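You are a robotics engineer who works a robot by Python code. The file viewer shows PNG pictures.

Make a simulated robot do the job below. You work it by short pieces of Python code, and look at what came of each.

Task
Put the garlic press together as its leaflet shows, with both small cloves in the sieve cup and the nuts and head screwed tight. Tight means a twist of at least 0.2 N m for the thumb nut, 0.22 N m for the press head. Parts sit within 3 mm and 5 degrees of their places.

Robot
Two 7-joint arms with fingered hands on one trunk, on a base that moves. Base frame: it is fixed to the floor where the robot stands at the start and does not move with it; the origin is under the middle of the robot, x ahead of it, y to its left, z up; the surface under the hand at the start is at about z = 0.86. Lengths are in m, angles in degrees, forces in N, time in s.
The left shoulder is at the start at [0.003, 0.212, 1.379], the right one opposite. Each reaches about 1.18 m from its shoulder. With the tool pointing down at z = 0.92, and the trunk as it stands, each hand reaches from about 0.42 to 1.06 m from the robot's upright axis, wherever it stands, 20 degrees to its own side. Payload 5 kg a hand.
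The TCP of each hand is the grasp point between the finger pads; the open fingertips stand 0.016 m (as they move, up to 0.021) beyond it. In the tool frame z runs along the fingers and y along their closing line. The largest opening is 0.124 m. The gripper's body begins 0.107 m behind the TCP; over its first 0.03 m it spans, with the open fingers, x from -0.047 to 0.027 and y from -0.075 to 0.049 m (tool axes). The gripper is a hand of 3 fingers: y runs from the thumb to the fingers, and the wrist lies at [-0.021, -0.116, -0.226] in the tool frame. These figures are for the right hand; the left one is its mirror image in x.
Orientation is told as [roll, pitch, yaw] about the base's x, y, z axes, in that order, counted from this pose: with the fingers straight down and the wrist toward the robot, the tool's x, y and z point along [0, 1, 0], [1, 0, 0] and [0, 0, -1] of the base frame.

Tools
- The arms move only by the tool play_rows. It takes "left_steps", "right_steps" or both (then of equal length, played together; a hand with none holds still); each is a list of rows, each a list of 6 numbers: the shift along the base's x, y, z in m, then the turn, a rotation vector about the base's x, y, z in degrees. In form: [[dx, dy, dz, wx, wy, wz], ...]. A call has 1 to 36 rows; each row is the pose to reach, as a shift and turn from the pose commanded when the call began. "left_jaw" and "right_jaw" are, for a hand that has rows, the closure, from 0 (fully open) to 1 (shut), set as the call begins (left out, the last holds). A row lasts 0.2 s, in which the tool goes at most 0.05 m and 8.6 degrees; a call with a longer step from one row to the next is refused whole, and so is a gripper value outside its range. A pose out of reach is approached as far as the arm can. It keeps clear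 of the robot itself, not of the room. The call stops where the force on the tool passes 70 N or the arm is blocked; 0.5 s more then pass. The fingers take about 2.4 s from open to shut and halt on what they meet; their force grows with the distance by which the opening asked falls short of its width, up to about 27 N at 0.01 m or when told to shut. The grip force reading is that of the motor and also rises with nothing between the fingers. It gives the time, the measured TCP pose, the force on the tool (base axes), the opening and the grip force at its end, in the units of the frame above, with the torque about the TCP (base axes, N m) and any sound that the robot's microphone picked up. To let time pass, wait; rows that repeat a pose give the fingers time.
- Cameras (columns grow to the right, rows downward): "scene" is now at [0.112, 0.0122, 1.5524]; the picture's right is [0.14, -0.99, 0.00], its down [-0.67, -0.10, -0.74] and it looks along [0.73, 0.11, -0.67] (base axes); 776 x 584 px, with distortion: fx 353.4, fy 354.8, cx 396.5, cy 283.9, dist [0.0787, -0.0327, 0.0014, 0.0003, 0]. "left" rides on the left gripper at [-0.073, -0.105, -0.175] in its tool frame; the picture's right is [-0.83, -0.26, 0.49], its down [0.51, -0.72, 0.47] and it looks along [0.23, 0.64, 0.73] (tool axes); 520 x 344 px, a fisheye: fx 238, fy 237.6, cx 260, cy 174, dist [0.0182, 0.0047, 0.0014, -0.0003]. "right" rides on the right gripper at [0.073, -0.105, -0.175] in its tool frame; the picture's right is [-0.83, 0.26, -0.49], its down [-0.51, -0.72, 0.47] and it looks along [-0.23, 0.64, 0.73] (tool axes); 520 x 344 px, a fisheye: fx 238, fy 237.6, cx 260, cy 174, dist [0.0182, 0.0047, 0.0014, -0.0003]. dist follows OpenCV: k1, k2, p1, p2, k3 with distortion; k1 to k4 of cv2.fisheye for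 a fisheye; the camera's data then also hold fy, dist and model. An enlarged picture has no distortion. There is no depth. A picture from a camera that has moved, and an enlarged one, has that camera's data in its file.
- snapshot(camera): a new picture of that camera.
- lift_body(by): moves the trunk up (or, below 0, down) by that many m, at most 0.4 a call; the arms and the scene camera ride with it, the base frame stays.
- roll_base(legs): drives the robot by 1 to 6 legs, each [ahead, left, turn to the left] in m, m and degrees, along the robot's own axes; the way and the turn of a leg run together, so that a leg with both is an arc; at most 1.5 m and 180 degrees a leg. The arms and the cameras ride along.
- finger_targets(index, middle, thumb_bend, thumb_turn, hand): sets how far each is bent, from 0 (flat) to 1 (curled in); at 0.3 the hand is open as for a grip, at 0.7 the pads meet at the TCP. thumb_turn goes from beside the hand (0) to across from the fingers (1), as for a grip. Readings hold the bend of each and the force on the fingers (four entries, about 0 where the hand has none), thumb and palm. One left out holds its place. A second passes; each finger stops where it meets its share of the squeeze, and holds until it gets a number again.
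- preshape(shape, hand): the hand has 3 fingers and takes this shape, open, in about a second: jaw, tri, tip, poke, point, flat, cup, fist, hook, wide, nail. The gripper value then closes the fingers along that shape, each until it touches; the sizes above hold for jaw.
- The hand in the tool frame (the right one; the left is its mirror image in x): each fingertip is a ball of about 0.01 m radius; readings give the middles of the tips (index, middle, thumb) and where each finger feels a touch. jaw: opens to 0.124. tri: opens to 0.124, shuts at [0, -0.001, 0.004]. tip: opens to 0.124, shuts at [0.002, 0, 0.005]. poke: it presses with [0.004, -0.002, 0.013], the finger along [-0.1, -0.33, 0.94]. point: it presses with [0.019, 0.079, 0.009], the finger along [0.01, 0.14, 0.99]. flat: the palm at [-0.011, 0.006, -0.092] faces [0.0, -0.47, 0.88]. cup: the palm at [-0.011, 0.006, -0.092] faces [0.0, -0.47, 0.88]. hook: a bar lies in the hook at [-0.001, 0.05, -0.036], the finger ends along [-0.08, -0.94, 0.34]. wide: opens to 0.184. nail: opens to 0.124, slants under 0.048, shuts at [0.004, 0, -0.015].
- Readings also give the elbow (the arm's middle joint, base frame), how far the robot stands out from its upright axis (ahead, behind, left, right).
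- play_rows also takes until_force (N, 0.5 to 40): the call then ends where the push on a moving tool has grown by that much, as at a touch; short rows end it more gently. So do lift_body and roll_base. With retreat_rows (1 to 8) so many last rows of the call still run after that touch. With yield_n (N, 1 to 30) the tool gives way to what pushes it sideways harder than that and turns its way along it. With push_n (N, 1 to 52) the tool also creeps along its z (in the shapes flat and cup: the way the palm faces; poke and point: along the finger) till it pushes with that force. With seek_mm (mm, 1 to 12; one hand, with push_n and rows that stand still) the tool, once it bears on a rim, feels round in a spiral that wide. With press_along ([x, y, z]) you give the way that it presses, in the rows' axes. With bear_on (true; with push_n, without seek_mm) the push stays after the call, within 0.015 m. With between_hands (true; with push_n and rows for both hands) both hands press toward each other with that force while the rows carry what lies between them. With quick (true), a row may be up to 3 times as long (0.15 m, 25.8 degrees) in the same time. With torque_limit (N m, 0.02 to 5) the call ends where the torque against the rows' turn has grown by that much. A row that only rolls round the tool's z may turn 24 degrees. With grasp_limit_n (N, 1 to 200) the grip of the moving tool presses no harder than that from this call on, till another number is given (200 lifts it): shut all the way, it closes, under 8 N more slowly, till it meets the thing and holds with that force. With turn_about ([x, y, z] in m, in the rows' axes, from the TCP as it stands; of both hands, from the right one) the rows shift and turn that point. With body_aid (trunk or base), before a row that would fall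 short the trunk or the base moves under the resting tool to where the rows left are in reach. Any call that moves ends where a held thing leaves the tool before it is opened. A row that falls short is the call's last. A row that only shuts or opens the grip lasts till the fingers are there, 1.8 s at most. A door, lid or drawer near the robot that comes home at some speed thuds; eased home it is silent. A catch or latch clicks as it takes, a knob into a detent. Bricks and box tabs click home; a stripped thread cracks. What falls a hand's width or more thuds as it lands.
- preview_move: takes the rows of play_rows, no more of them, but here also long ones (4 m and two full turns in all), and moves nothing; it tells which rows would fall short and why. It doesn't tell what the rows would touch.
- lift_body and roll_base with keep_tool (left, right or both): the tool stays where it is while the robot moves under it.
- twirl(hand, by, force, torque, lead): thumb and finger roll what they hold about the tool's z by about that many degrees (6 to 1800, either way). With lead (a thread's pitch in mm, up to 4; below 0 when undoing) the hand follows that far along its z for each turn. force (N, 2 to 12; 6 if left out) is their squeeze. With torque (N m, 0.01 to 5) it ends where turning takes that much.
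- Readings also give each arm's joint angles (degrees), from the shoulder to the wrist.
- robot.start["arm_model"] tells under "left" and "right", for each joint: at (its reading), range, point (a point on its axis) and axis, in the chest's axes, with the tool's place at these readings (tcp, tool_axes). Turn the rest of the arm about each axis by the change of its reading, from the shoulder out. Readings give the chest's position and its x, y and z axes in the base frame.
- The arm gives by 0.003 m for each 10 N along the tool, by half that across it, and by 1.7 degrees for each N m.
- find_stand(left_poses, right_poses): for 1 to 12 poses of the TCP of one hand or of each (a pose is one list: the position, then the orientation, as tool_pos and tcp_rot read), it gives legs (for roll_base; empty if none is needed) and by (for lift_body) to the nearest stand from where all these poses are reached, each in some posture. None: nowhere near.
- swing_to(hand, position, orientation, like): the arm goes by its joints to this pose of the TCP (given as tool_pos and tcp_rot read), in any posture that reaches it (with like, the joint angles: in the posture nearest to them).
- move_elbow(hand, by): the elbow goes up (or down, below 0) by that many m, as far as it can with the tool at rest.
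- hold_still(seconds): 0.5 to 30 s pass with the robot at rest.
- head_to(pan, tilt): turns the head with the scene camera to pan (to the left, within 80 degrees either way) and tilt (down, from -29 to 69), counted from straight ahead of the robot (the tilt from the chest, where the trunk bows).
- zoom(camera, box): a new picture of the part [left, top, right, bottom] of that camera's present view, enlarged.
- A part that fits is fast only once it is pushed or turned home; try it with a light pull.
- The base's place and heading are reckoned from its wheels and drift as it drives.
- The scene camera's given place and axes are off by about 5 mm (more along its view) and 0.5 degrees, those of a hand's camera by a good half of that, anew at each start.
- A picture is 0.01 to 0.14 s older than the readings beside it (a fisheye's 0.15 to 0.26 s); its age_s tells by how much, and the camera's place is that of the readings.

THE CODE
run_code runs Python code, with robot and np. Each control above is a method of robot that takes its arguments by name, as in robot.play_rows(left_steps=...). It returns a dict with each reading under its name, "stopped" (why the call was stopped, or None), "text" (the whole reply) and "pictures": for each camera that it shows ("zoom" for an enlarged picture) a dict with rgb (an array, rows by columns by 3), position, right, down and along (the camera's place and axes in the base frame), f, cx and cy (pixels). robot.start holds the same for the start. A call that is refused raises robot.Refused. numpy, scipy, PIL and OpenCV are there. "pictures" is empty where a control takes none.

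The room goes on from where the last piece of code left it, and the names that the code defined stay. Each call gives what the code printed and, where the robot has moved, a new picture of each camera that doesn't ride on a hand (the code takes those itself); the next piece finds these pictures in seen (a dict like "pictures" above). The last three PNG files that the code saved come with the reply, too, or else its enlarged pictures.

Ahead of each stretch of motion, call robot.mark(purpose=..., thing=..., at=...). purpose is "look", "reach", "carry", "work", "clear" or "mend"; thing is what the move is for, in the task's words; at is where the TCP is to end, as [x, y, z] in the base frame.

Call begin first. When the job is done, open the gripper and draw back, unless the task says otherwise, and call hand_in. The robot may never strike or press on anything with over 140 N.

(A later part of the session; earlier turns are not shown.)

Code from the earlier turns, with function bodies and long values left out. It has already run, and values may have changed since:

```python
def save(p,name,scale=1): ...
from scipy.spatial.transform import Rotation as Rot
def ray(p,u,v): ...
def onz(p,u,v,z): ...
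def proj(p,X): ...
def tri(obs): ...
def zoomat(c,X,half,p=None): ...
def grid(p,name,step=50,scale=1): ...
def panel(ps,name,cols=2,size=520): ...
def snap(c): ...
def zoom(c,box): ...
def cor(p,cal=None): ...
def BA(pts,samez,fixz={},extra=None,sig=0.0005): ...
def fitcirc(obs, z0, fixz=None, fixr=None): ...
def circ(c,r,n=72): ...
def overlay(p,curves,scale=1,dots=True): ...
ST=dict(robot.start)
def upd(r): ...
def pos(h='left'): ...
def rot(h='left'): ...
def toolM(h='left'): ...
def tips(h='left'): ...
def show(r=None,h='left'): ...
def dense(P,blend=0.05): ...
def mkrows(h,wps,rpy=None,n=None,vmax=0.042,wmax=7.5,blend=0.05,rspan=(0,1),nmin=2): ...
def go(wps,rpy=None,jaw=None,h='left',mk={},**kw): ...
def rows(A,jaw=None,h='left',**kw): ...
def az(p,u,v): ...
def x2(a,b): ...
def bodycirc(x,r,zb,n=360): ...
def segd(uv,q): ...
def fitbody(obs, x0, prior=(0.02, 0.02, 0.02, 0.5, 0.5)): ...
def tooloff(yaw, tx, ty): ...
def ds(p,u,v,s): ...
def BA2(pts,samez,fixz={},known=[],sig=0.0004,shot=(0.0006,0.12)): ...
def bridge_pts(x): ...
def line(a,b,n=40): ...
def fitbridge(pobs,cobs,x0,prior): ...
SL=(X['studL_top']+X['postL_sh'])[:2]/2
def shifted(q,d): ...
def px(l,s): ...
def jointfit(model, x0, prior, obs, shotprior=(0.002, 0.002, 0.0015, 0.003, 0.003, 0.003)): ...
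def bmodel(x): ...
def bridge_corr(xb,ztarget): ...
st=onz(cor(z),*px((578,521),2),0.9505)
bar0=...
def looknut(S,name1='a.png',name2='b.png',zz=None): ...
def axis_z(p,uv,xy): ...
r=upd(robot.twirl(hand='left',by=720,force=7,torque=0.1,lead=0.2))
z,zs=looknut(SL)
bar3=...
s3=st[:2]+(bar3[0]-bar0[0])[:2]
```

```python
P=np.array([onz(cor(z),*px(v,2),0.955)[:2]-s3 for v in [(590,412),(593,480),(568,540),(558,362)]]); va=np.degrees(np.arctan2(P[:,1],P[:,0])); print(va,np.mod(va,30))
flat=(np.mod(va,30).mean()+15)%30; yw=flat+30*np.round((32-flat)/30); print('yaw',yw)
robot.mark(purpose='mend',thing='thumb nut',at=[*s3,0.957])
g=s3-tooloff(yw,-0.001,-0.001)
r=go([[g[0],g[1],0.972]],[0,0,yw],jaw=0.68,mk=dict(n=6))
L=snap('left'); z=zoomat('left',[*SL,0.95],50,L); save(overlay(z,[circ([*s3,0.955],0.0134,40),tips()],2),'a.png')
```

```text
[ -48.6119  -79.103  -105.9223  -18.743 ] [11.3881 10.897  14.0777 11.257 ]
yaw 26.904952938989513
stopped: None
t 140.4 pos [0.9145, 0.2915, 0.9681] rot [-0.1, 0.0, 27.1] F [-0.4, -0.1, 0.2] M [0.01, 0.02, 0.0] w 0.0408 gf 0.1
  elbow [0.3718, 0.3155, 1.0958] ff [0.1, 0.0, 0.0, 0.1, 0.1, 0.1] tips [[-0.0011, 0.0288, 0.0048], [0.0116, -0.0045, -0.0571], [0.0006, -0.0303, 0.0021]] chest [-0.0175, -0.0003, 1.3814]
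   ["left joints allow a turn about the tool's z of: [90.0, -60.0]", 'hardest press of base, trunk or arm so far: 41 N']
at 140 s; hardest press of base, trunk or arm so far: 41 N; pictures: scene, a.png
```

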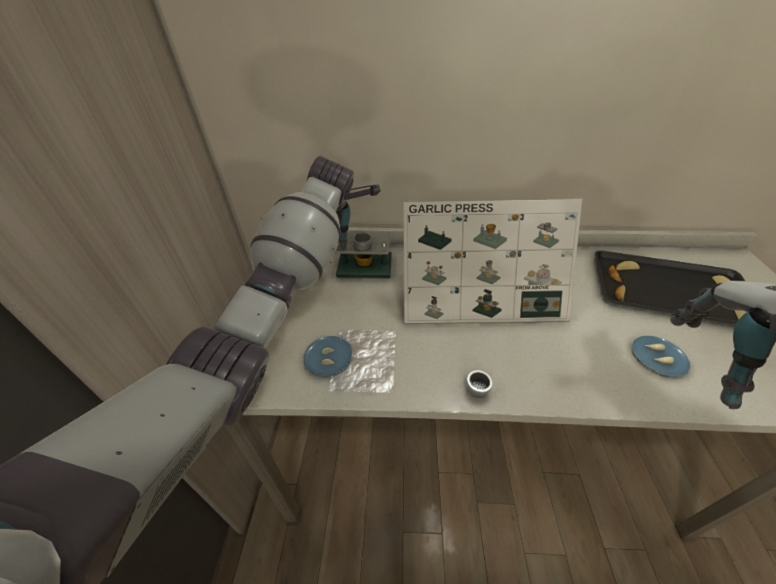

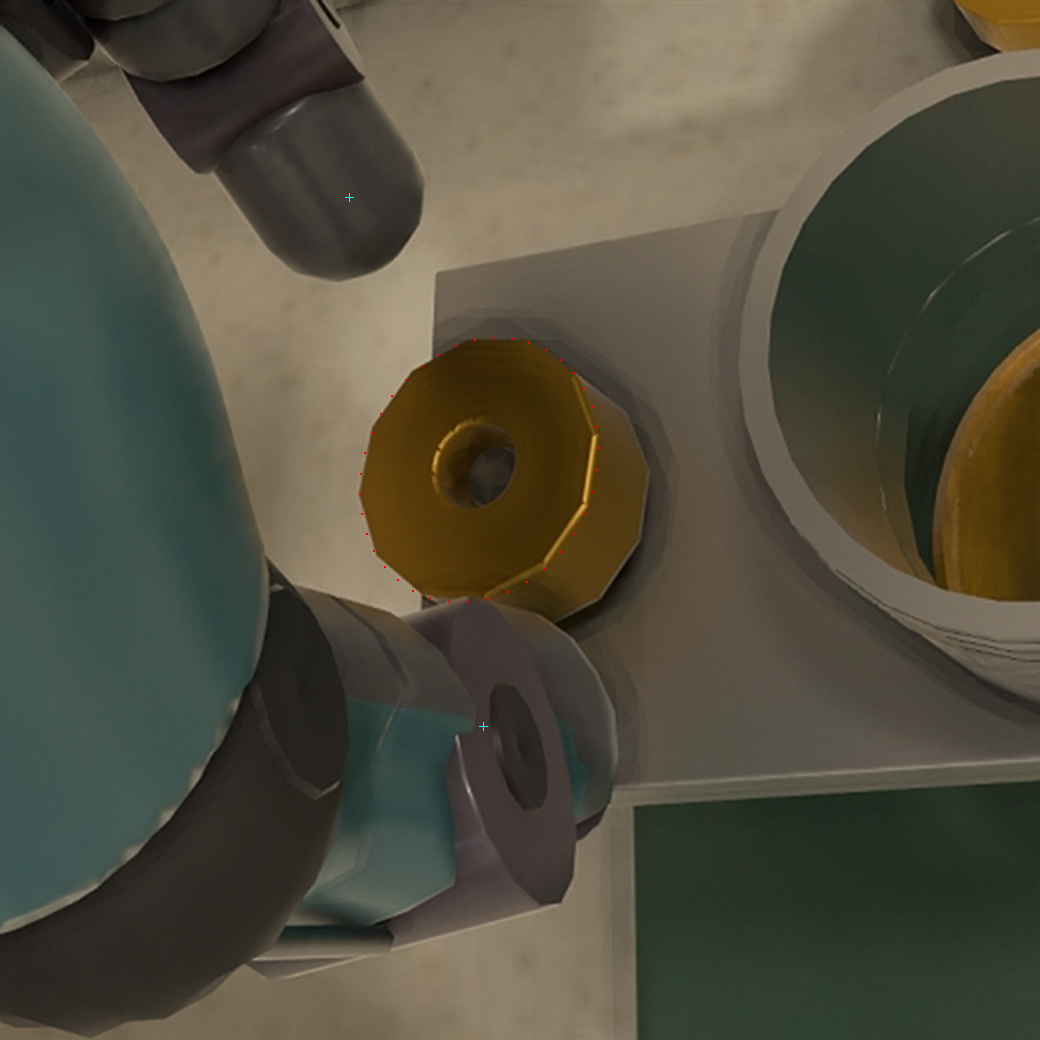

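```python
r=rows([[0,-0.001,-dz] for dz in (0.004,0.008,0.0105,0.0115)],until_force=2)
r=rows([[0,0,0]]*3,jaw=1.0,grasp_limit_n=14)
L=snap('left'); z=zoomat('left',[*SL,0.95],50,L); save(overlay(z,[circ([*s3,0.955],0.0134,40),tips()],2),'a.png')
print(r['text'])
```

```text
stopped: None
t 141.4 pos [0.9153, 0.2893, 0.9582] rot [-0.1, 0.0, 27.1] F [0.7, 0.0, 0.2] M [0.02, 0.01, 0.01] w 0.0408 gf 0.1
  elbow [0.3736, 0.3131, 1.0938] ff [0.1, 0.1, 0.0, 0.0, 0.1, 0.0] tips [[-0.0011, 0.0288, 0.0048], [0.0116, -0.0045, -0.0571], [0.0006, -0.0303, 0.0021]] chest [-0.0175, -0.0003, 1.3814]
   ["left joints allow a turn about the tool's z of: [90.0, -60.0]", 'hardest press of base, trunk or arm so far: 41 N']
stopped: None
t 143.5 pos [0.915, 0.2897, 0.9574] rot [-0.1, -0.2, 27.3] F [0.6, 1.5, -0.3] M [0.04, -0.01, 0.07] w 0.0225 gf 13.8
  elbow [0.3719, 0.3128, 1.0883] ff [12.7, 0.1, 0.0, 0.0, 11.5, 0.0] tips [[-0.0018, 0.0191, 0.005], [0.0123, -0.0041, -0.0678], [-0.0008, -0.0209, 0.0027]] chest [-0.0173, -0.0001, 1.3814]
   ["left joints allow a turn about the tool's z of: [90.0, -60.0]", 'hardest press of base, trunk or arm so far: 41 N']
time: 143.5
left_tool_pos: [0.915, 0.2897, 0.9574]
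left_tcp_rot: [-0.1, -0.2, 27.3]
left_contact_force: [0.6, 1.5, -0.3]
left_mean force: [0.44, 0.44, 0.12]
left_moment: [0.04, -0.01, 0.07]
left_grip_width: 0.0225
left_grasp_force: 13.8
left_shape: tip
left_bend: [0.63, 0.99, 0.62, 1.0]
left_finger forces: [12.7, 0.1, 0.0, 0.0, 11.5, 0.0]
left_fingertips: [[-0.0018, 0.0191, 0.005], [0.0123, -0.0041, -0.0678], [-0.0008, -0.0209, 0.0027]]
left_touch: [[-0.0029, 0.0118, 0.0053], -, [0.0007, -0.0132, 0.0038]]
left_joint angles: [54.5, 13.6, -18.0, 62.5, 1.5, -76.2, 36.2]
left_elbow: [0.3719, 0.3128, 1.0883]
right_tool_pos: [0.5195, -0.4014, 1.0958]
right_tcp_rot: [-0.1, -0.5, 0.0]
right_contact_force: [0.8, -0.3, -0.4]
right_mean force: [0.15, 0.03, -0.01]
right_moment: [-0.06, 0.04, 0.01]
right_grip_width: 0.1237
right_grasp_force: 0.2
right_shape: jaw
right_bend: [0.3, 0.3, 0.3, 0.97]
right_finger forces: [0.0, 0.1, 0.0, 0.0, 0.1, 0.0]
right_fingertips: [[0.009, 0.071, 0.0039], [-0.0162, 0.0723, 0.0057], [0.0002, -0.0717, 0.0022]]
right_joint angles: [36.3, 87.3, -36.9, 130.0, 55.5, -59.4, 50.5]
right_elbow: [0.0484, -0.6888, 1.3532]
left joints allow a turn about the tool's z of: [90.0, -60.0]
trunk travel left (down, up): [-0.564, 0.0]
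robot x, y, heading: [-0.0001, 0.0001, -0.0]
stands out: [0.97, 0.26, 0.392, 0.771]
chest position: [-0.0173, -0.0001, 1.3814]
chest axes: [[0.9933, 0.0, -0.1154], [-0.0001, 1.0, -0.0001], [0.1154, 0.0001, 0.9933]]
head pan, tilt: [8.2, 42.4]
hardest press of base, trunk or arm so far: 41 N
at 144 s; hardest press of base, trunk or arm so far: 41 N; pictures: scene, a.png
```

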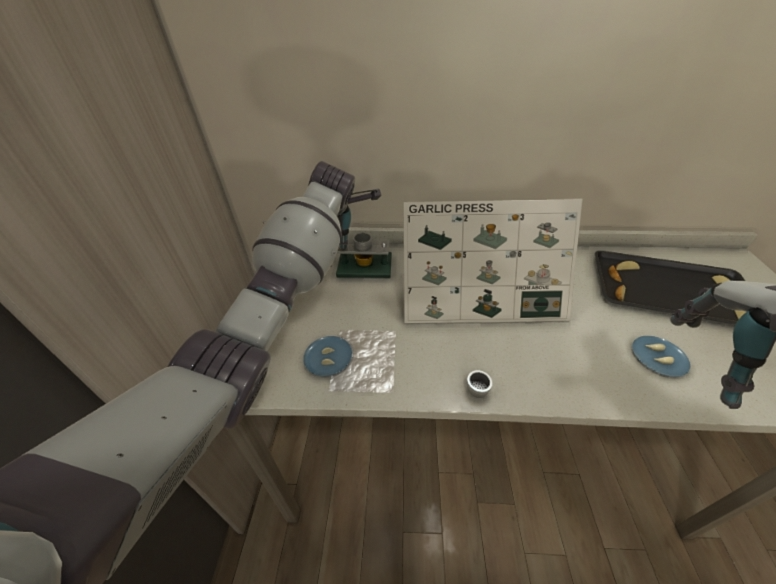

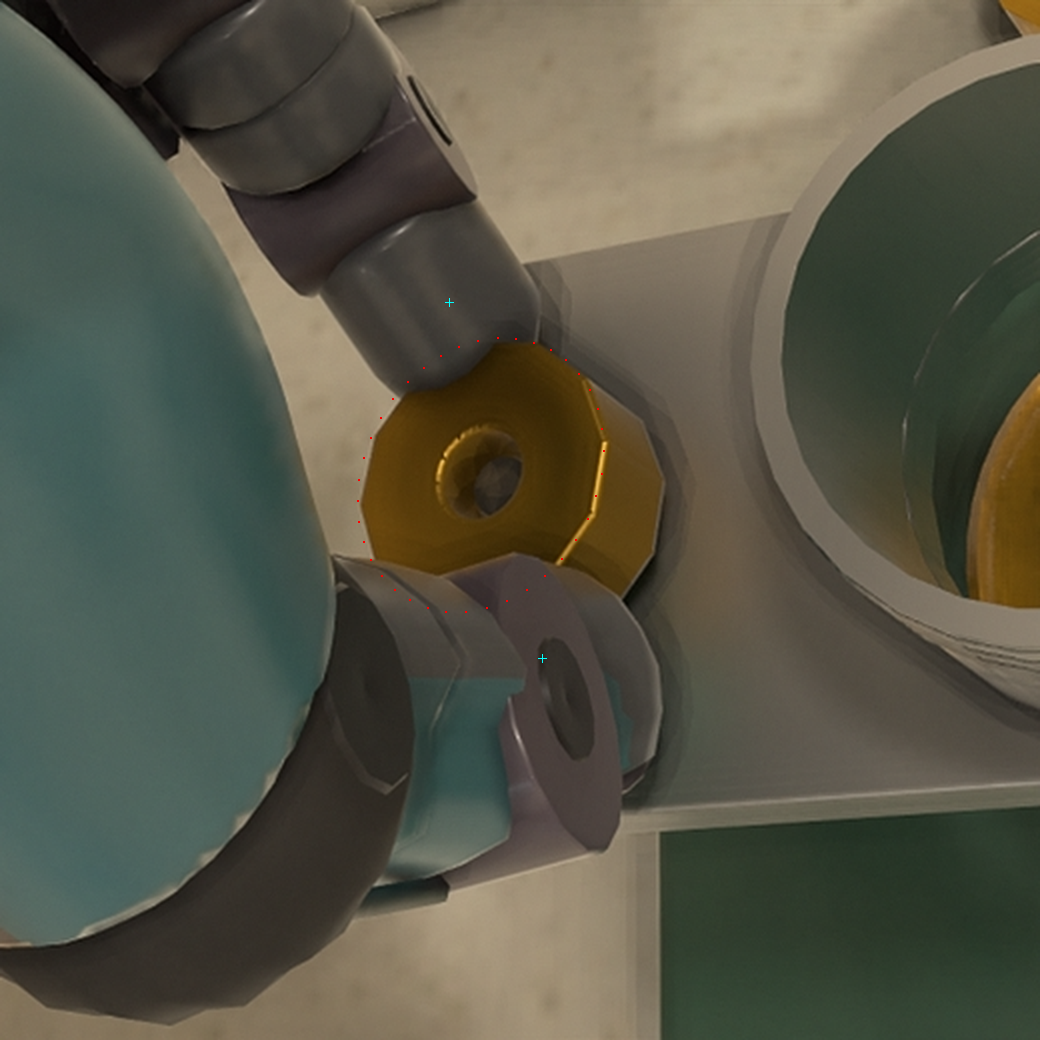

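```python
def meanM(n=12):
    A=[];F=[]
    for i in range(n):
        q=robot.snapshot(camera='left'); 
        if 'left_moment' not in q: return None
        A.append(q['left_moment']);F.append(q['left_contact_force'])
    return np.mean(A,0),np.std(A,0),np.mean(F,0)
print(meanM())
robot.mark(purpose='work',thing='thumb nut',at=pos().tolist())
ta=np.r_[s3-pos()[:2],0]
r=rows([[0,0,0,0,0,-2.5*k] for k in range(1,17)],turn_about=ta.tolist(),torque_limit=0.28,push_n=2.5,grasp_limit_n=18)
print(ST.get('left_touch')); print(meanM())
z,zs=looknut(SL)
```

```text
None
stopped: None
t 148.5 pos [0.9165, 0.2926, 0.9575] rot [0.2, -0.2, -12.3] F [5.6, 5.6, 1.8] M [0.04, -0.11, 0.19] w 0.0222 gf 17.6
  elbow [0.3716, 0.3548, 1.1082] ff [17.8, 0.0, 0.0, 0.1, 11.0, 0.0] tips [[-0.003, 0.0196, 0.0047], [0.012, -0.0036, -0.0712], [0.0029, -0.0189, 0.0015]] chest [-0.0157, 0.0019, 1.3807]
   ["left joints allow a turn about the tool's z of: [50.0, -100.0]", 'hardest press of base, trunk or arm so far: 41 N']
[[-0.0048, 0.0128, 0.0045], None, [-0.0006, -0.0123, 0.0029]]
None
at 148 s; hardest press of base, trunk or arm so far: 41 N; pictures: scene, a.png, b.png
```

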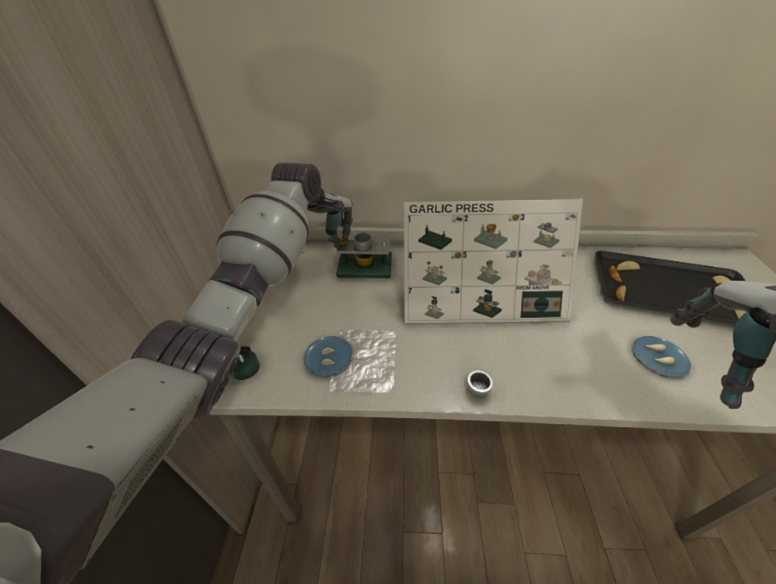

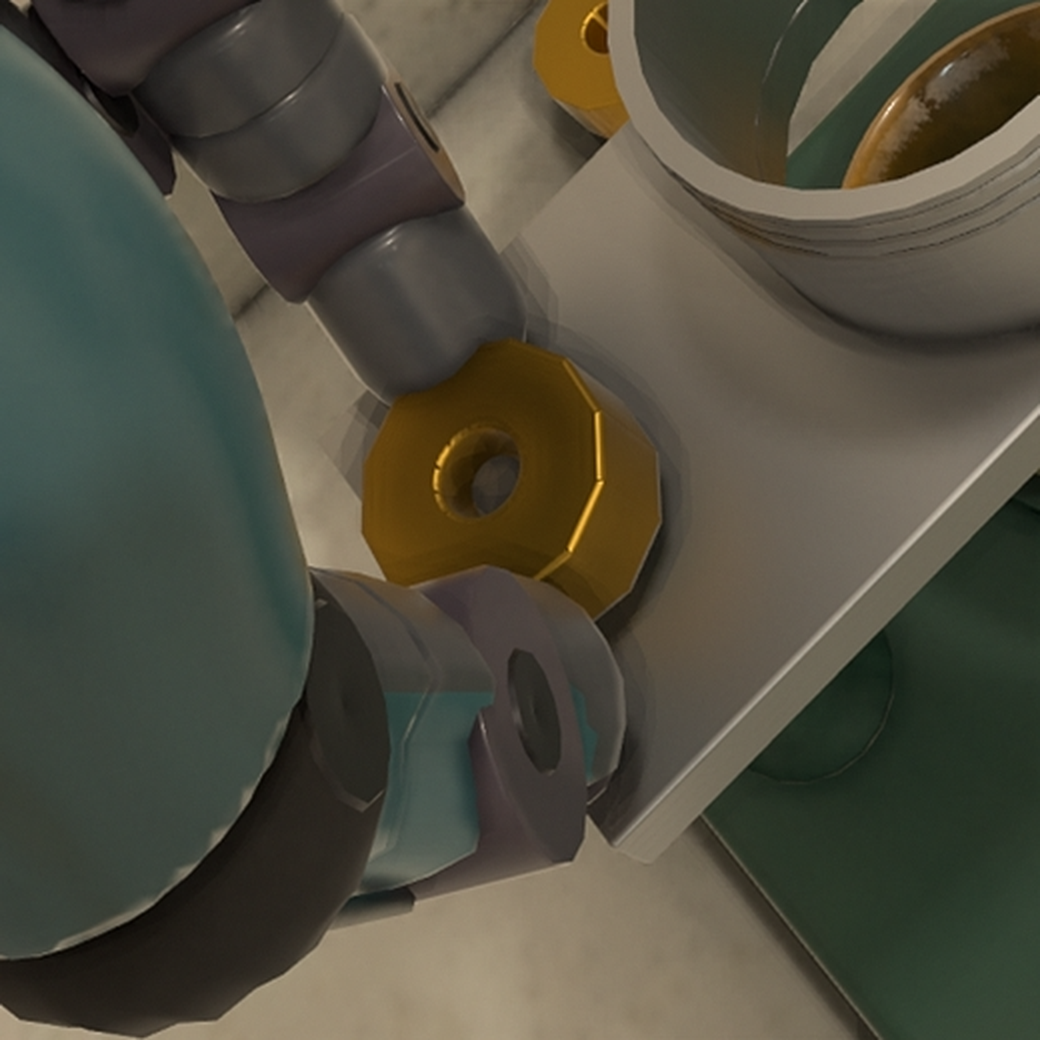

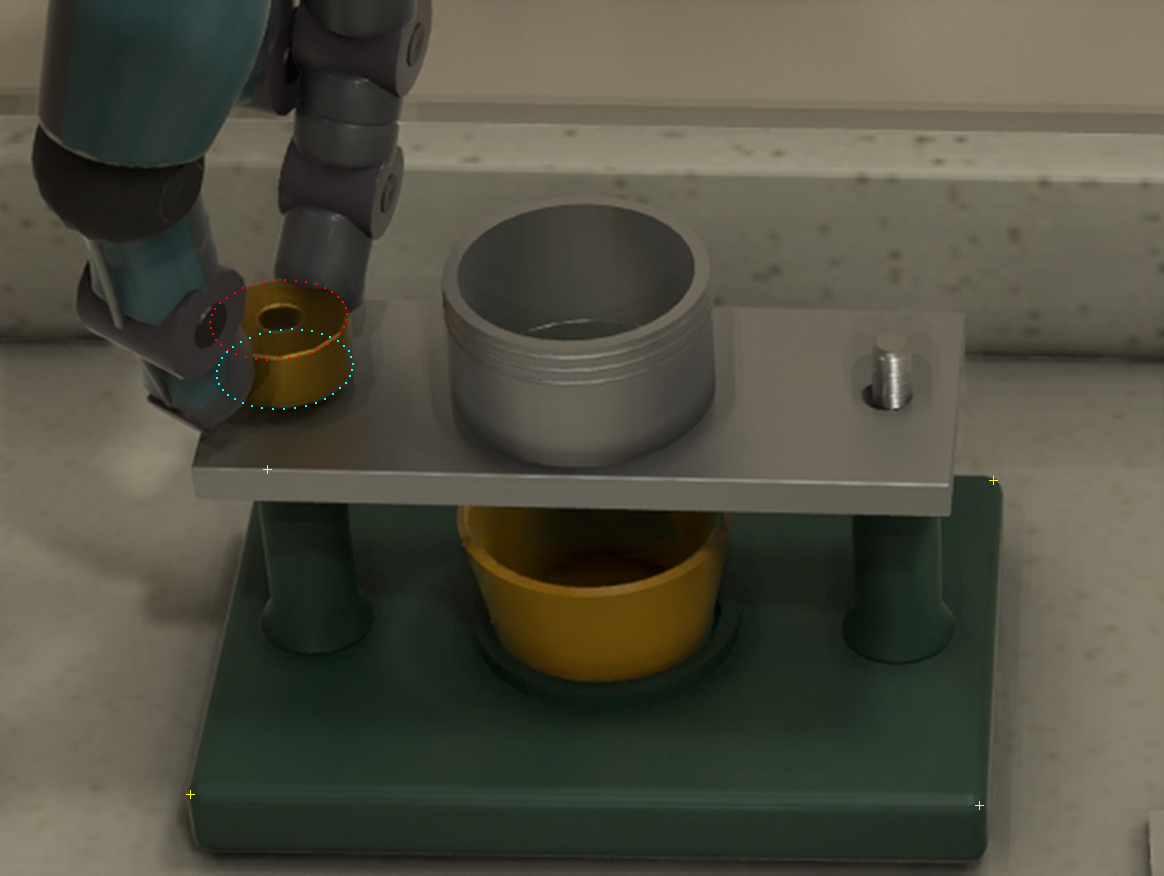

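```python
ta=np.r_[s3-pos()[:2],0]*0
r=rows([[0.001*min(1,k/4),0.001*min(1,k/4),0,0,0,-2*k] for k in range(1,12)],torque_limit=0.12,push_n=2.5,grasp_limit_n=20)
print(ST.get('left_touch'))
z,zs=looknut(SL)
q=robot.snapshot(camera='left'); print(q.keys(), q['text'])
```

```text
stopped: None
t 151.1 pos [0.9172, 0.2915, 0.9573] rot [0.3, -0.1, -34.6] F [4.7, 3.1, 1.7] M [-0.03, 0.0, 0.1] w 0.0222 gf 20.3
  elbow [0.3919, 0.3596, 1.1432] ff [17.7, 0.1, 0.0, 0.0, 16.1, 0.0] tips [[-0.0021, 0.0188, 0.0049], [0.012, -0.0036, -0.0712], [0.0004, -0.0203, 0.0033]] chest [-0.0177, 0.0009, 1.3812]
   ["left joints allow a turn about the tool's z of: [20.0, -120.0]", 'hardest press of base, trunk or arm so far: 41 N']
[[-0.0019, 0.0126, 0.0051], None, [-0.0008, -0.0115, 0.0033]]
dict_keys(['stopped', 'text', 'taken', 'pictures']) taken
at 151 s; hardest press of base, trunk or arm so far: 41 N; pictures: scene, a.png, b.png
```

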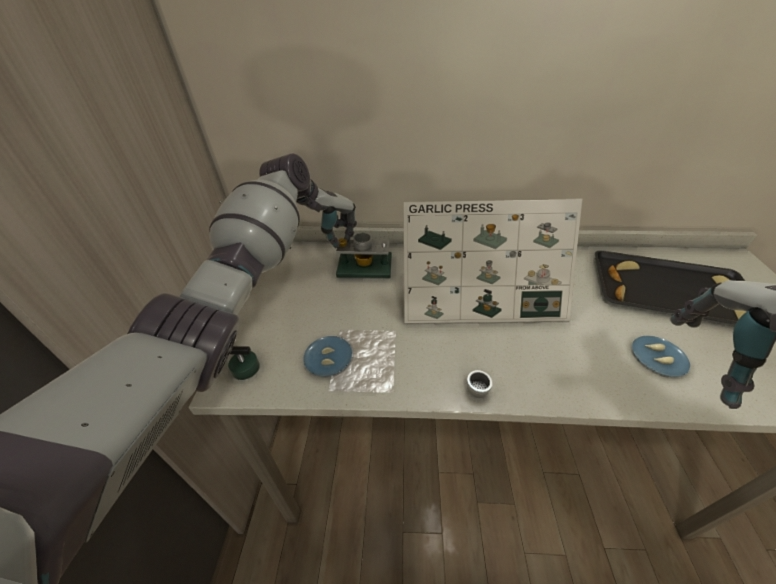

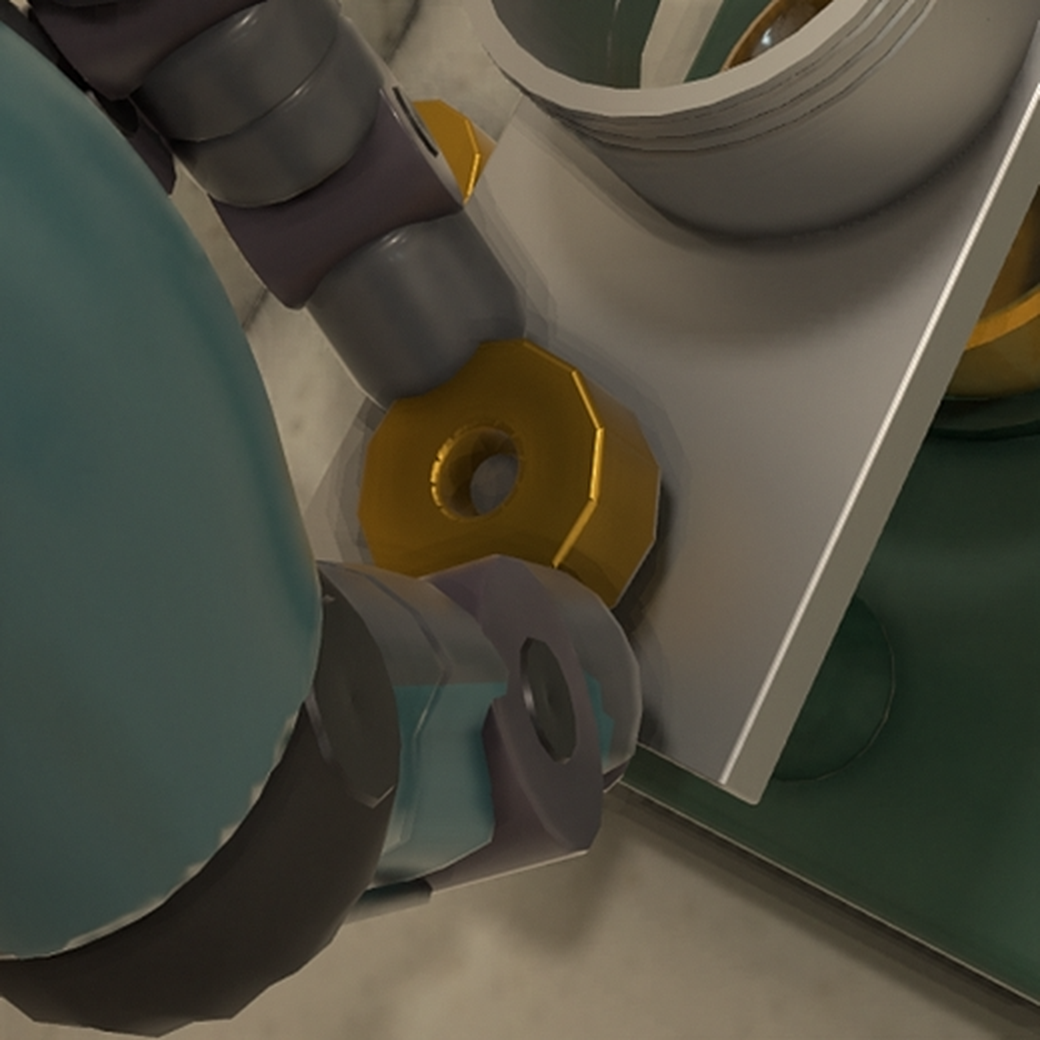

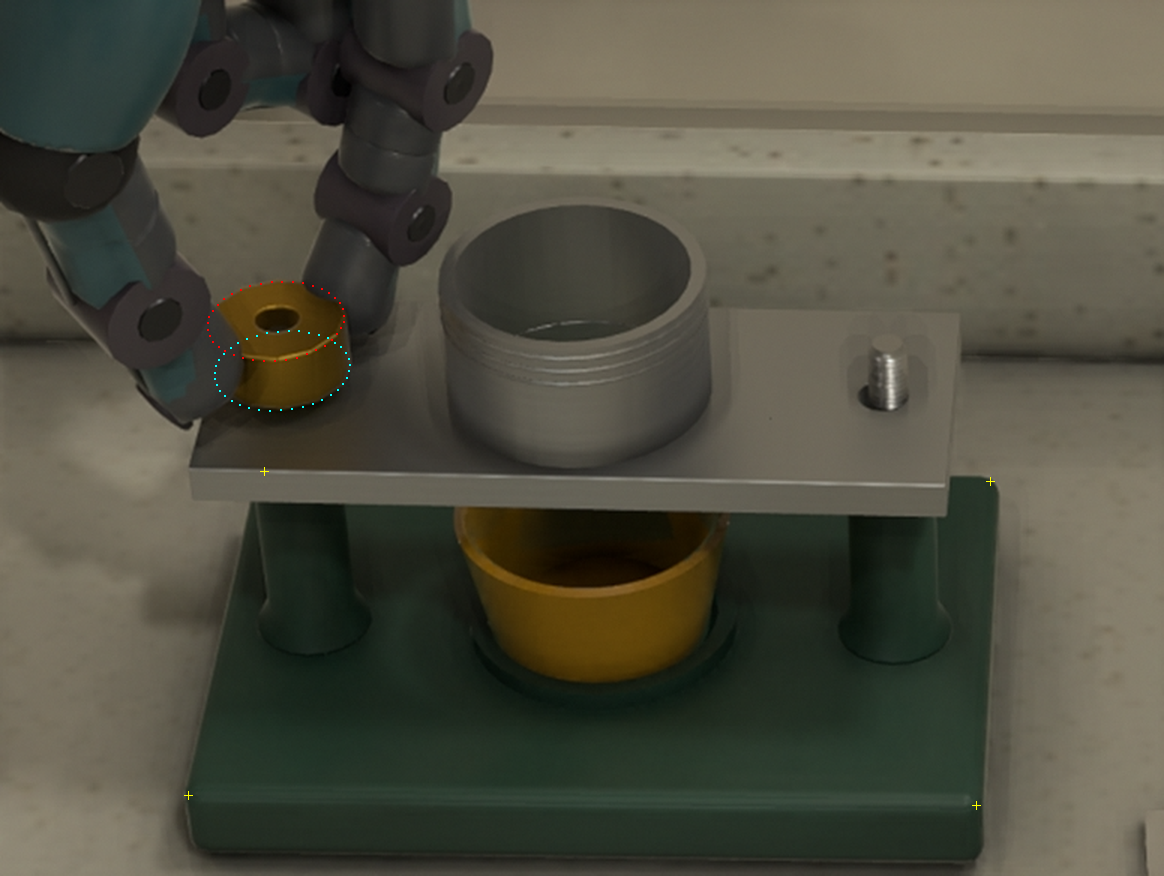

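```python
def nutang(z,V,zz=0.955,ctr=None,s=2):
    c=onz(cor(z),*px(ctr,s),zz)[:2]
    P=np.array([onz(cor(z),*px(v,s),zz)[:2]-c for v in V]); va=np.degrees(np.arctan2(P[:,1],P[:,0])); return np.round(np.mod(va,30),1),np.round(np.linalg.norm(P,axis=1),4),c
print(nutang(z,[(524,339),(574,372),(600,429),(595,499),(558,562),(358,516),(364,452)],ctr=(476,470)))
L=snap('left'); zz=zoomat('left',[*SL,0.955],20,L); g=dict(zz); g['rgb']=np.clip(255*(g['rgb']/255.)**0.7,0,255); save(g,'a.png',2)
zs=zoomat('scene',[*SL,0.955],14); g=dict(zs); g['rgb']=np.clip(255*(g['rgb']/255.)**0.7,0,255); save(g,'b.png',1.5)
```

```text
(array([14.1, 13.3, 13.8, 15. , 17. , 16.8, 18.8]), array([0.0133, 0.0131, 0.0132, 0.0135, 0.0134, 0.0132, 0.0133]), array([0.9171, 0.2894]))
at 151 s; hardest press of base, trunk or arm so far: 41 N; pictures: a.png, b.png
```

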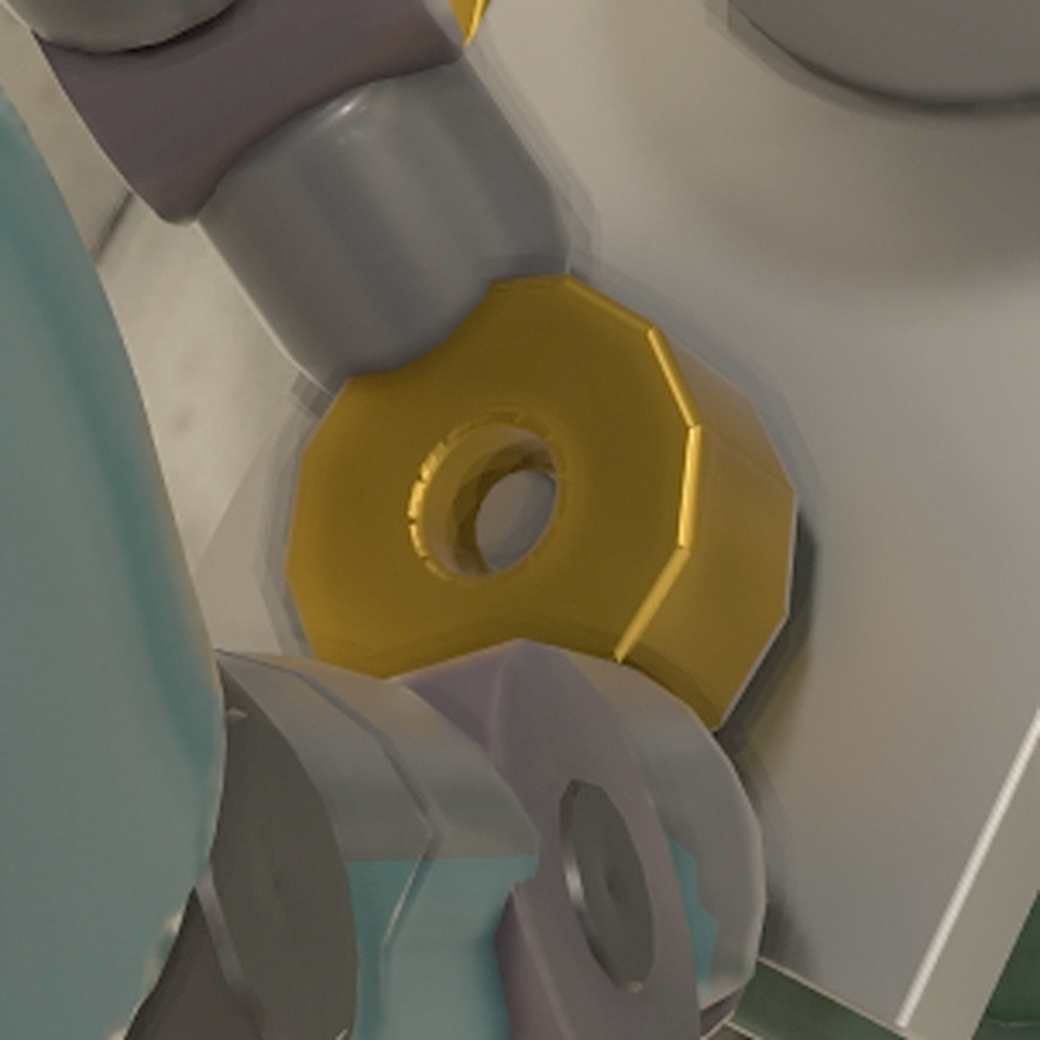

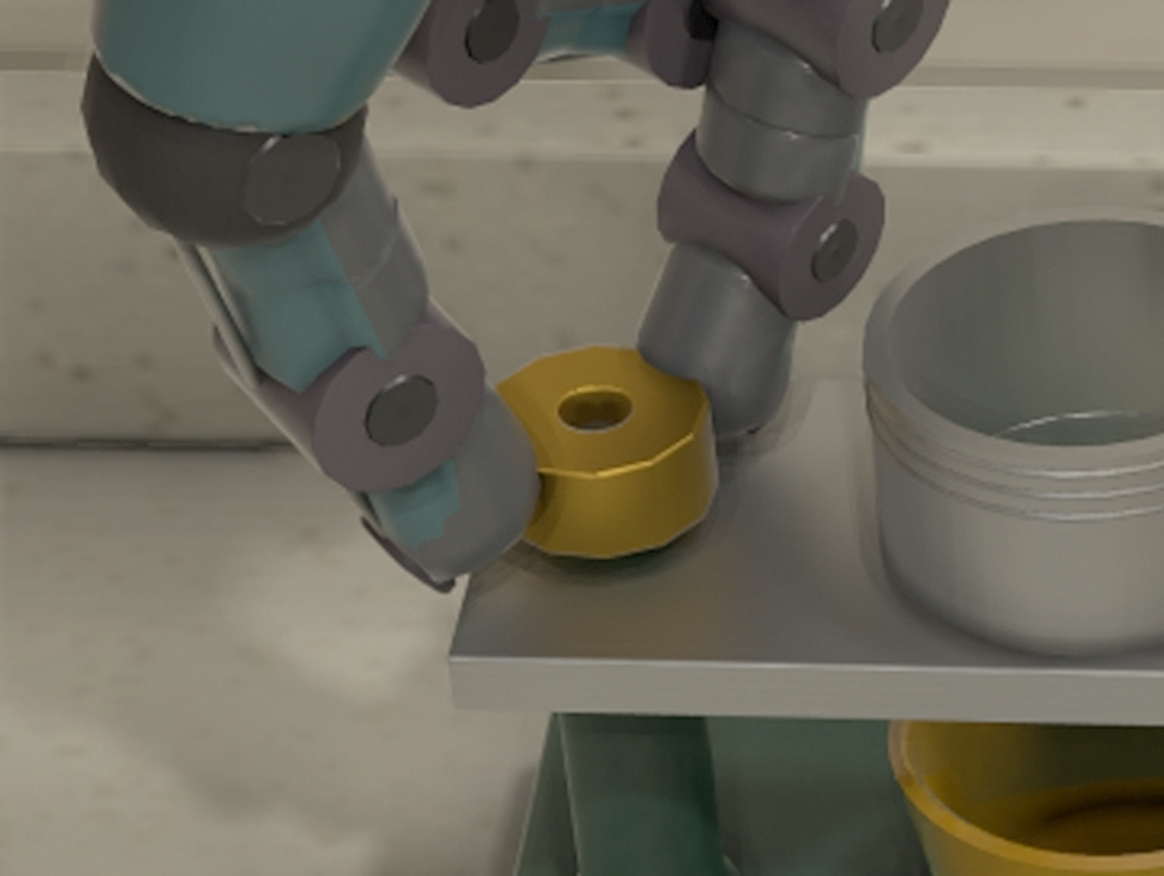

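```python
zz0=zz; a0=nutang(zz0,[(567,276),(653,330),(695,427),(685,545),(287,570),(300,457)],ctr=(485,495)); print(a0)
r=rows([[0.0005*min(1,k/4),0.0005*min(1,k/4),0,0,0,-1*k] for k in range(0,8)]+[[0.0005,0.0005,0,0,0,-7]],torque_limit=0.25,push_n=2.5,grasp_limit_n=27)
print(ST.get('left_touch'))
L=snap('left'); zz=zoomat('left',[*SL,0.955],20,L); g=dict(zz); g['rgb']=np.clip(255*(g['rgb']/255.)**0.7,0,255); save(g,'a.png',2)
zs=zoomat('scene',[*SL,0.955],14); g=dict(zs); g['rgb']=np.clip(255*(g['rgb']/255.)**0.7,0,255); save(g,'b.png',1.5)
```

```text
(array([13.6, 12.7, 13.4, 14.7, 16.2, 16.7]), array([0.0132, 0.0132, 0.0133, 0.0134, 0.0131, 0.0132]), array([0.9172, 0.2893]))
stopped: None
t 153.0 pos [0.9182, 0.2912, 0.9572] rot [0.3, -0.2, -41.5] F [4.0, 2.0, 3.2] M [0.0, -0.01, 0.18] w 0.0207 gf 26.8
  elbow [0.4009, 0.3542, 1.1567] ff [26.0, 0.1, 0.0, 0.1, 23.9, 0.0] tips [[-0.0021, 0.0188, 0.0049], [0.012, -0.0036, -0.0712], [-0.0019, -0.0192, 0.0031]] chest [-0.0174, 0.0006, 1.3812]
   ["left joints allow a turn about the tool's z of: [20.0, -130.0]", 'hardest press of base, trunk or arm so far: 41 N']
[[-0.0024, 0.013, 0.0053], None, [-0.0026, -0.012, 0.0027]]
at 153 s; hardest press of base, trunk or arm so far: 41 N; pictures: scene, a.png, b.png
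```

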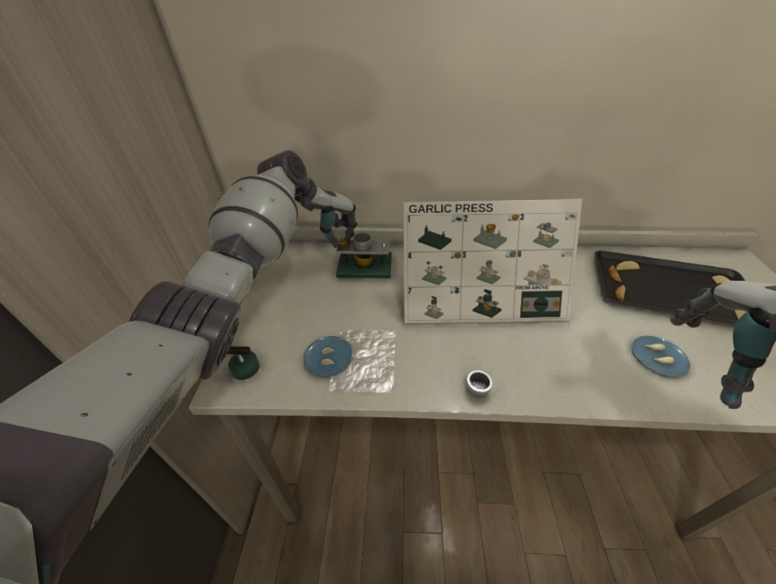

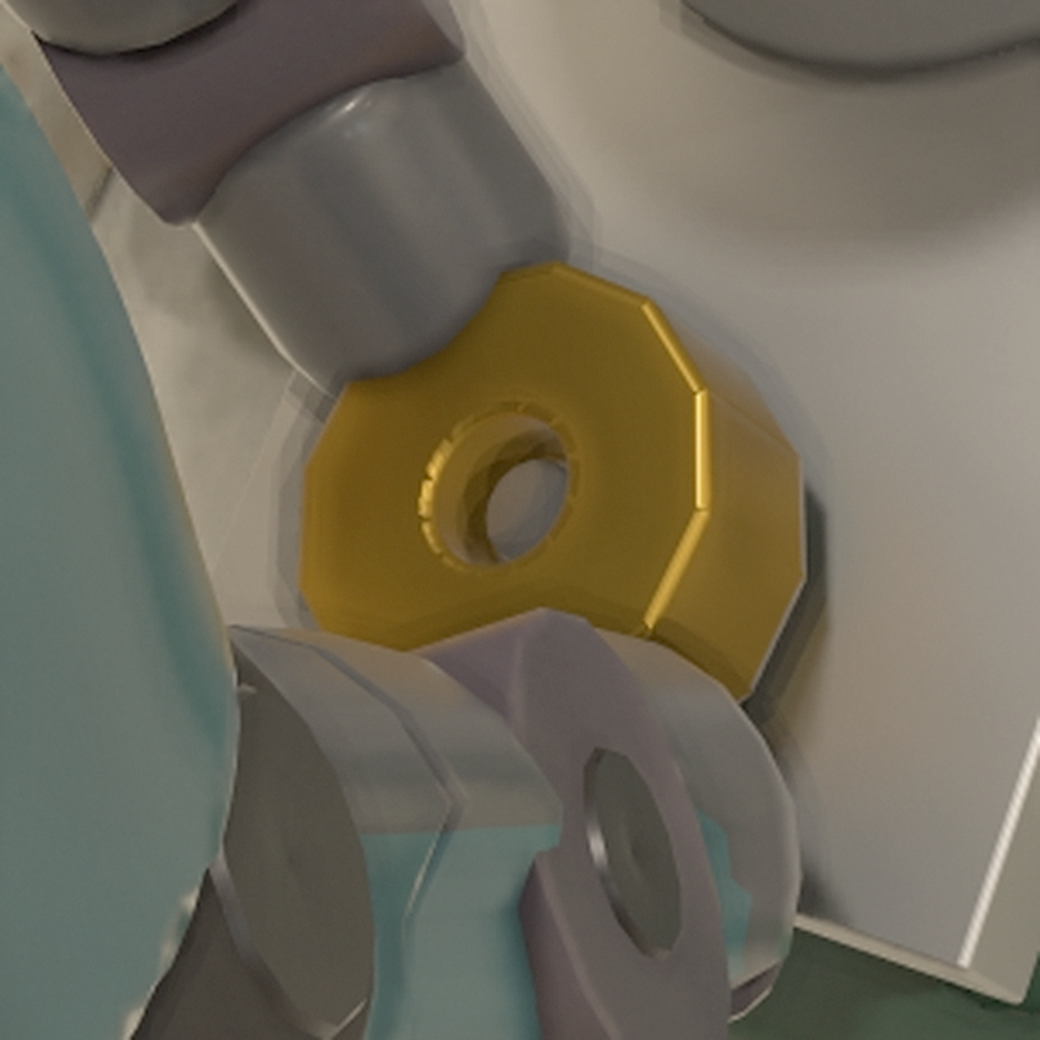

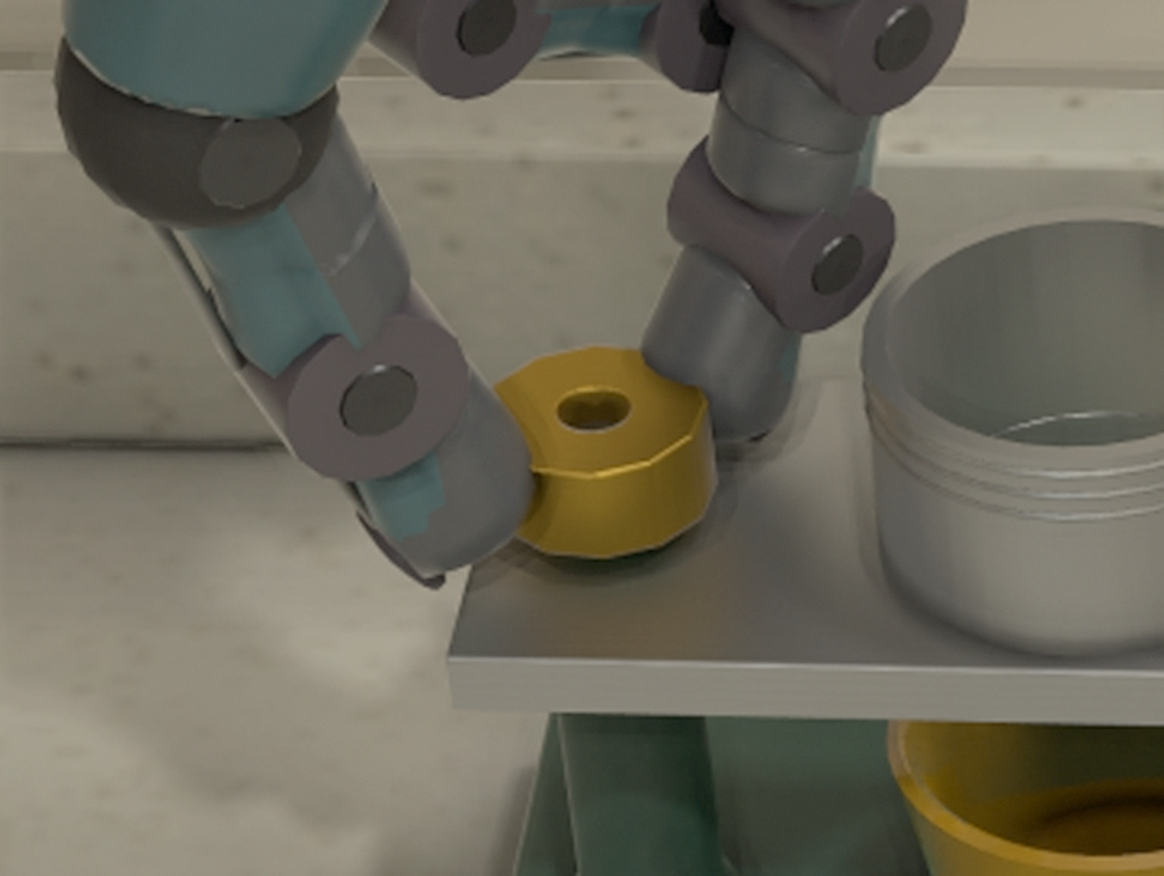

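```python
Rt=Rot.from_euler('xyz',[0,-3,29.5],degrees=True); Rs=rot()
A=[]
for f in (0.02,0.06,0.14,0.25,0.36,0.47,0.58,0.69,0.8,0.9,0.97,1.0):
    Rk=Rot.from_euler('xyz',np.array(ST['left_tcp_rot'])*(1-f)+np.array([0,-3,29.5])*f,degrees=True)
    A.append(np.r_[np.array([-0.0028,-0.0015,0.0])*f+[0,0,0.001*min(1,f*5)],(Rk*Rs.inv()).as_rotvec(degrees=True)])
r=rows(A,jaw=0.72)
L=snap('left'); zz=zoomat('left',[*SL,0.955],25,L); g=dict(zz); g['rgb']=np.clip(255*(g['rgb']/255.)**0.7,0,255); save(overlay(g,[tips()],2),'a.png')
```

```text
stopped: None
t 156.7 pos [0.9146, 0.2892, 0.9574] rot [-0.3, -2.5, 29.0] F [0.4, 0.5, -0.5] M [-0.01, 0.0, 0.01] w 0.0363 gf 0.1
  elbow [0.3641, 0.3075, 1.0773] ff [0.0, 0.0, 0.0, 0.0, 0.0, 0.0] tips [[-0.0013, 0.0285, 0.0051], [0.0128, -0.0039, -0.0565], [-0.0002, -0.0279, 0.0037]] chest [-0.0176, 0.0007, 1.3812]
   ["left joints allow a turn about the tool's z of: [90.0, -70.0]", 'hardest press of base, trunk or arm so far: 41 N']
at 157 s; hardest press of base, trunk or arm so far: 41 N; pictures: scene, a.png
```

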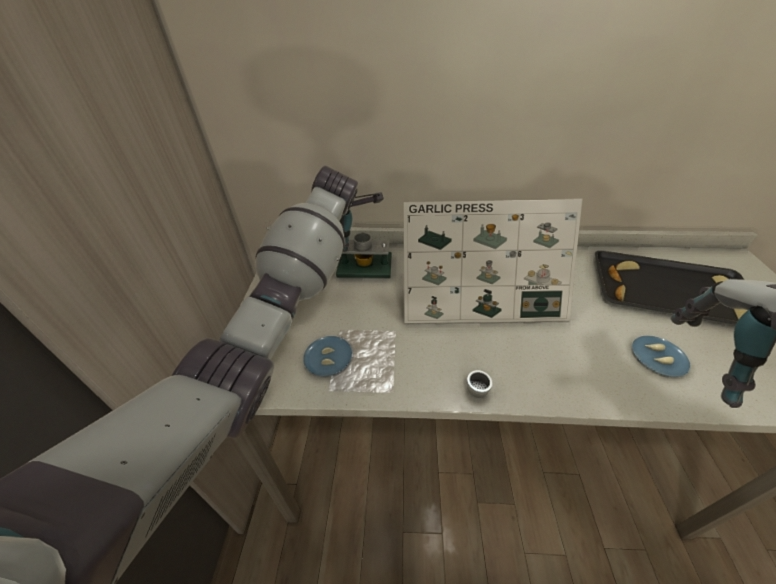

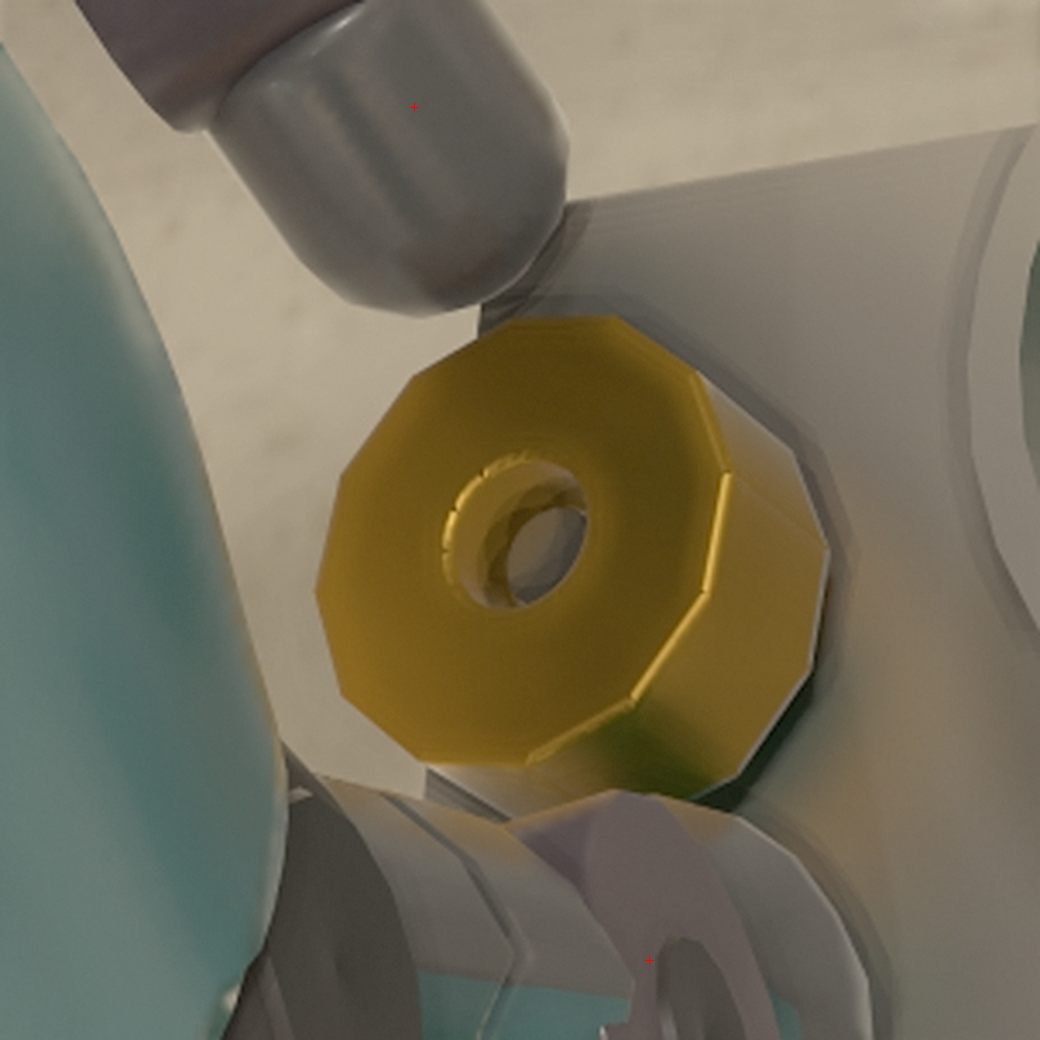

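```python
a=nutang(zz,[(612,316),(697,371),(730,473),(708,593),(635,699),(527,766),(420,763),(341,694),(316,593),(342,478),(414,376),(513,318)],ctr=(518,532)); print(a,a[0].mean())
cn=np.r_[a[2],0.955]; t=toolM().T@(cn-pos()); print('nut in tool',t)
d=toolM()@np.array([t[0]+0.0013,t[1]+0.0005,0]); d[2]=0; print(d)
r=rows([[d[0],d[1],-dz] for dz in (0.001,0.002,0.003)],until_force=1.5)
r=rows([[0,0,0]]*4,jaw=1.0,grasp_limit_n=27); print(ST.get('left_touch'),ST.get('left_mean force'))
L=snap('left'); zz=zoomat('left',[*SL,0.955],25,L); g=dict(zz); g['rgb']=np.clip(255*(g['rgb']/255.)**0.7,0,255); save(overlay(g,[tips()],2),'a.png')
```

```text
(array([15.3, 14.2, 14.7, 15.2, 15.7, 15.3, 15.9, 14.8, 16. , 15.8, 14.6,
       14.4]), array([0.0132, 0.0134, 0.0133, 0.0132, 0.0133, 0.0135, 0.0135, 0.0134,
       0.0133, 0.0132, 0.0133, 0.0133]), array([0.9126, 0.2872])) 15.158333333333333
nut in tool [-0.0008 -0.0028  0.0023]
[-0.0023 -0.0006  0.    ]
stopped: None
t 157.7 pos [0.9125, 0.2895, 0.9559] rot [-0.2, -2.8, 28.9] F [0.4, -0.6, -0.2] M [0.0, -0.03, -0.01] w 0.0363 gf 0.1
  elbow [0.3613, 0.3082, 1.0804] ff [0.7, 0.1, 0.0, 0.0, 0.1, 0.0] tips [[-0.0013, 0.0285, 0.0051], [0.0128, -0.0039, -0.0565], [-0.0002, -0.0279, 0.0037]] chest [-0.0177, 0.0005, 1.3812]
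   ["left joints allow a turn about the tool's z of: [100.0, -70.0]", 'hardest press of base, trunk or arm so far: 41 N']
stopped: None
t 159.1 pos [0.9121, 0.29, 0.9552] rot [-0.2, -2.3, 28.9] F [0.6, 3.2, 2.9] M [-0.02, 0.09, -0.03] w 0.0242 gf 27.1
  elbow [0.3613, 0.3082, 1.0804] ff [29.8, 0.0, 0.0, 0.1, 20.7, 0.1] tips [[-0.003, 0.0208, 0.0044], [0.0128, -0.0055, -0.0655], [0.0014, -0.0247, 0.0043]] chest [-0.0178, 0.001, 1.3812]
   ["left joints allow a turn about the tool's z of: [100.0, -70.0]", 'hardest press of base, trunk or arm so far: 41 N']
[[-0.0051, 0.0169, 0.007], None, [-0.0027, -0.0284, 0.0154]] [0.65, 1.62, 2.48]
at 159 s; hardest press of base, trunk or arm so far: 41 N; pictures: scene, a.png
```

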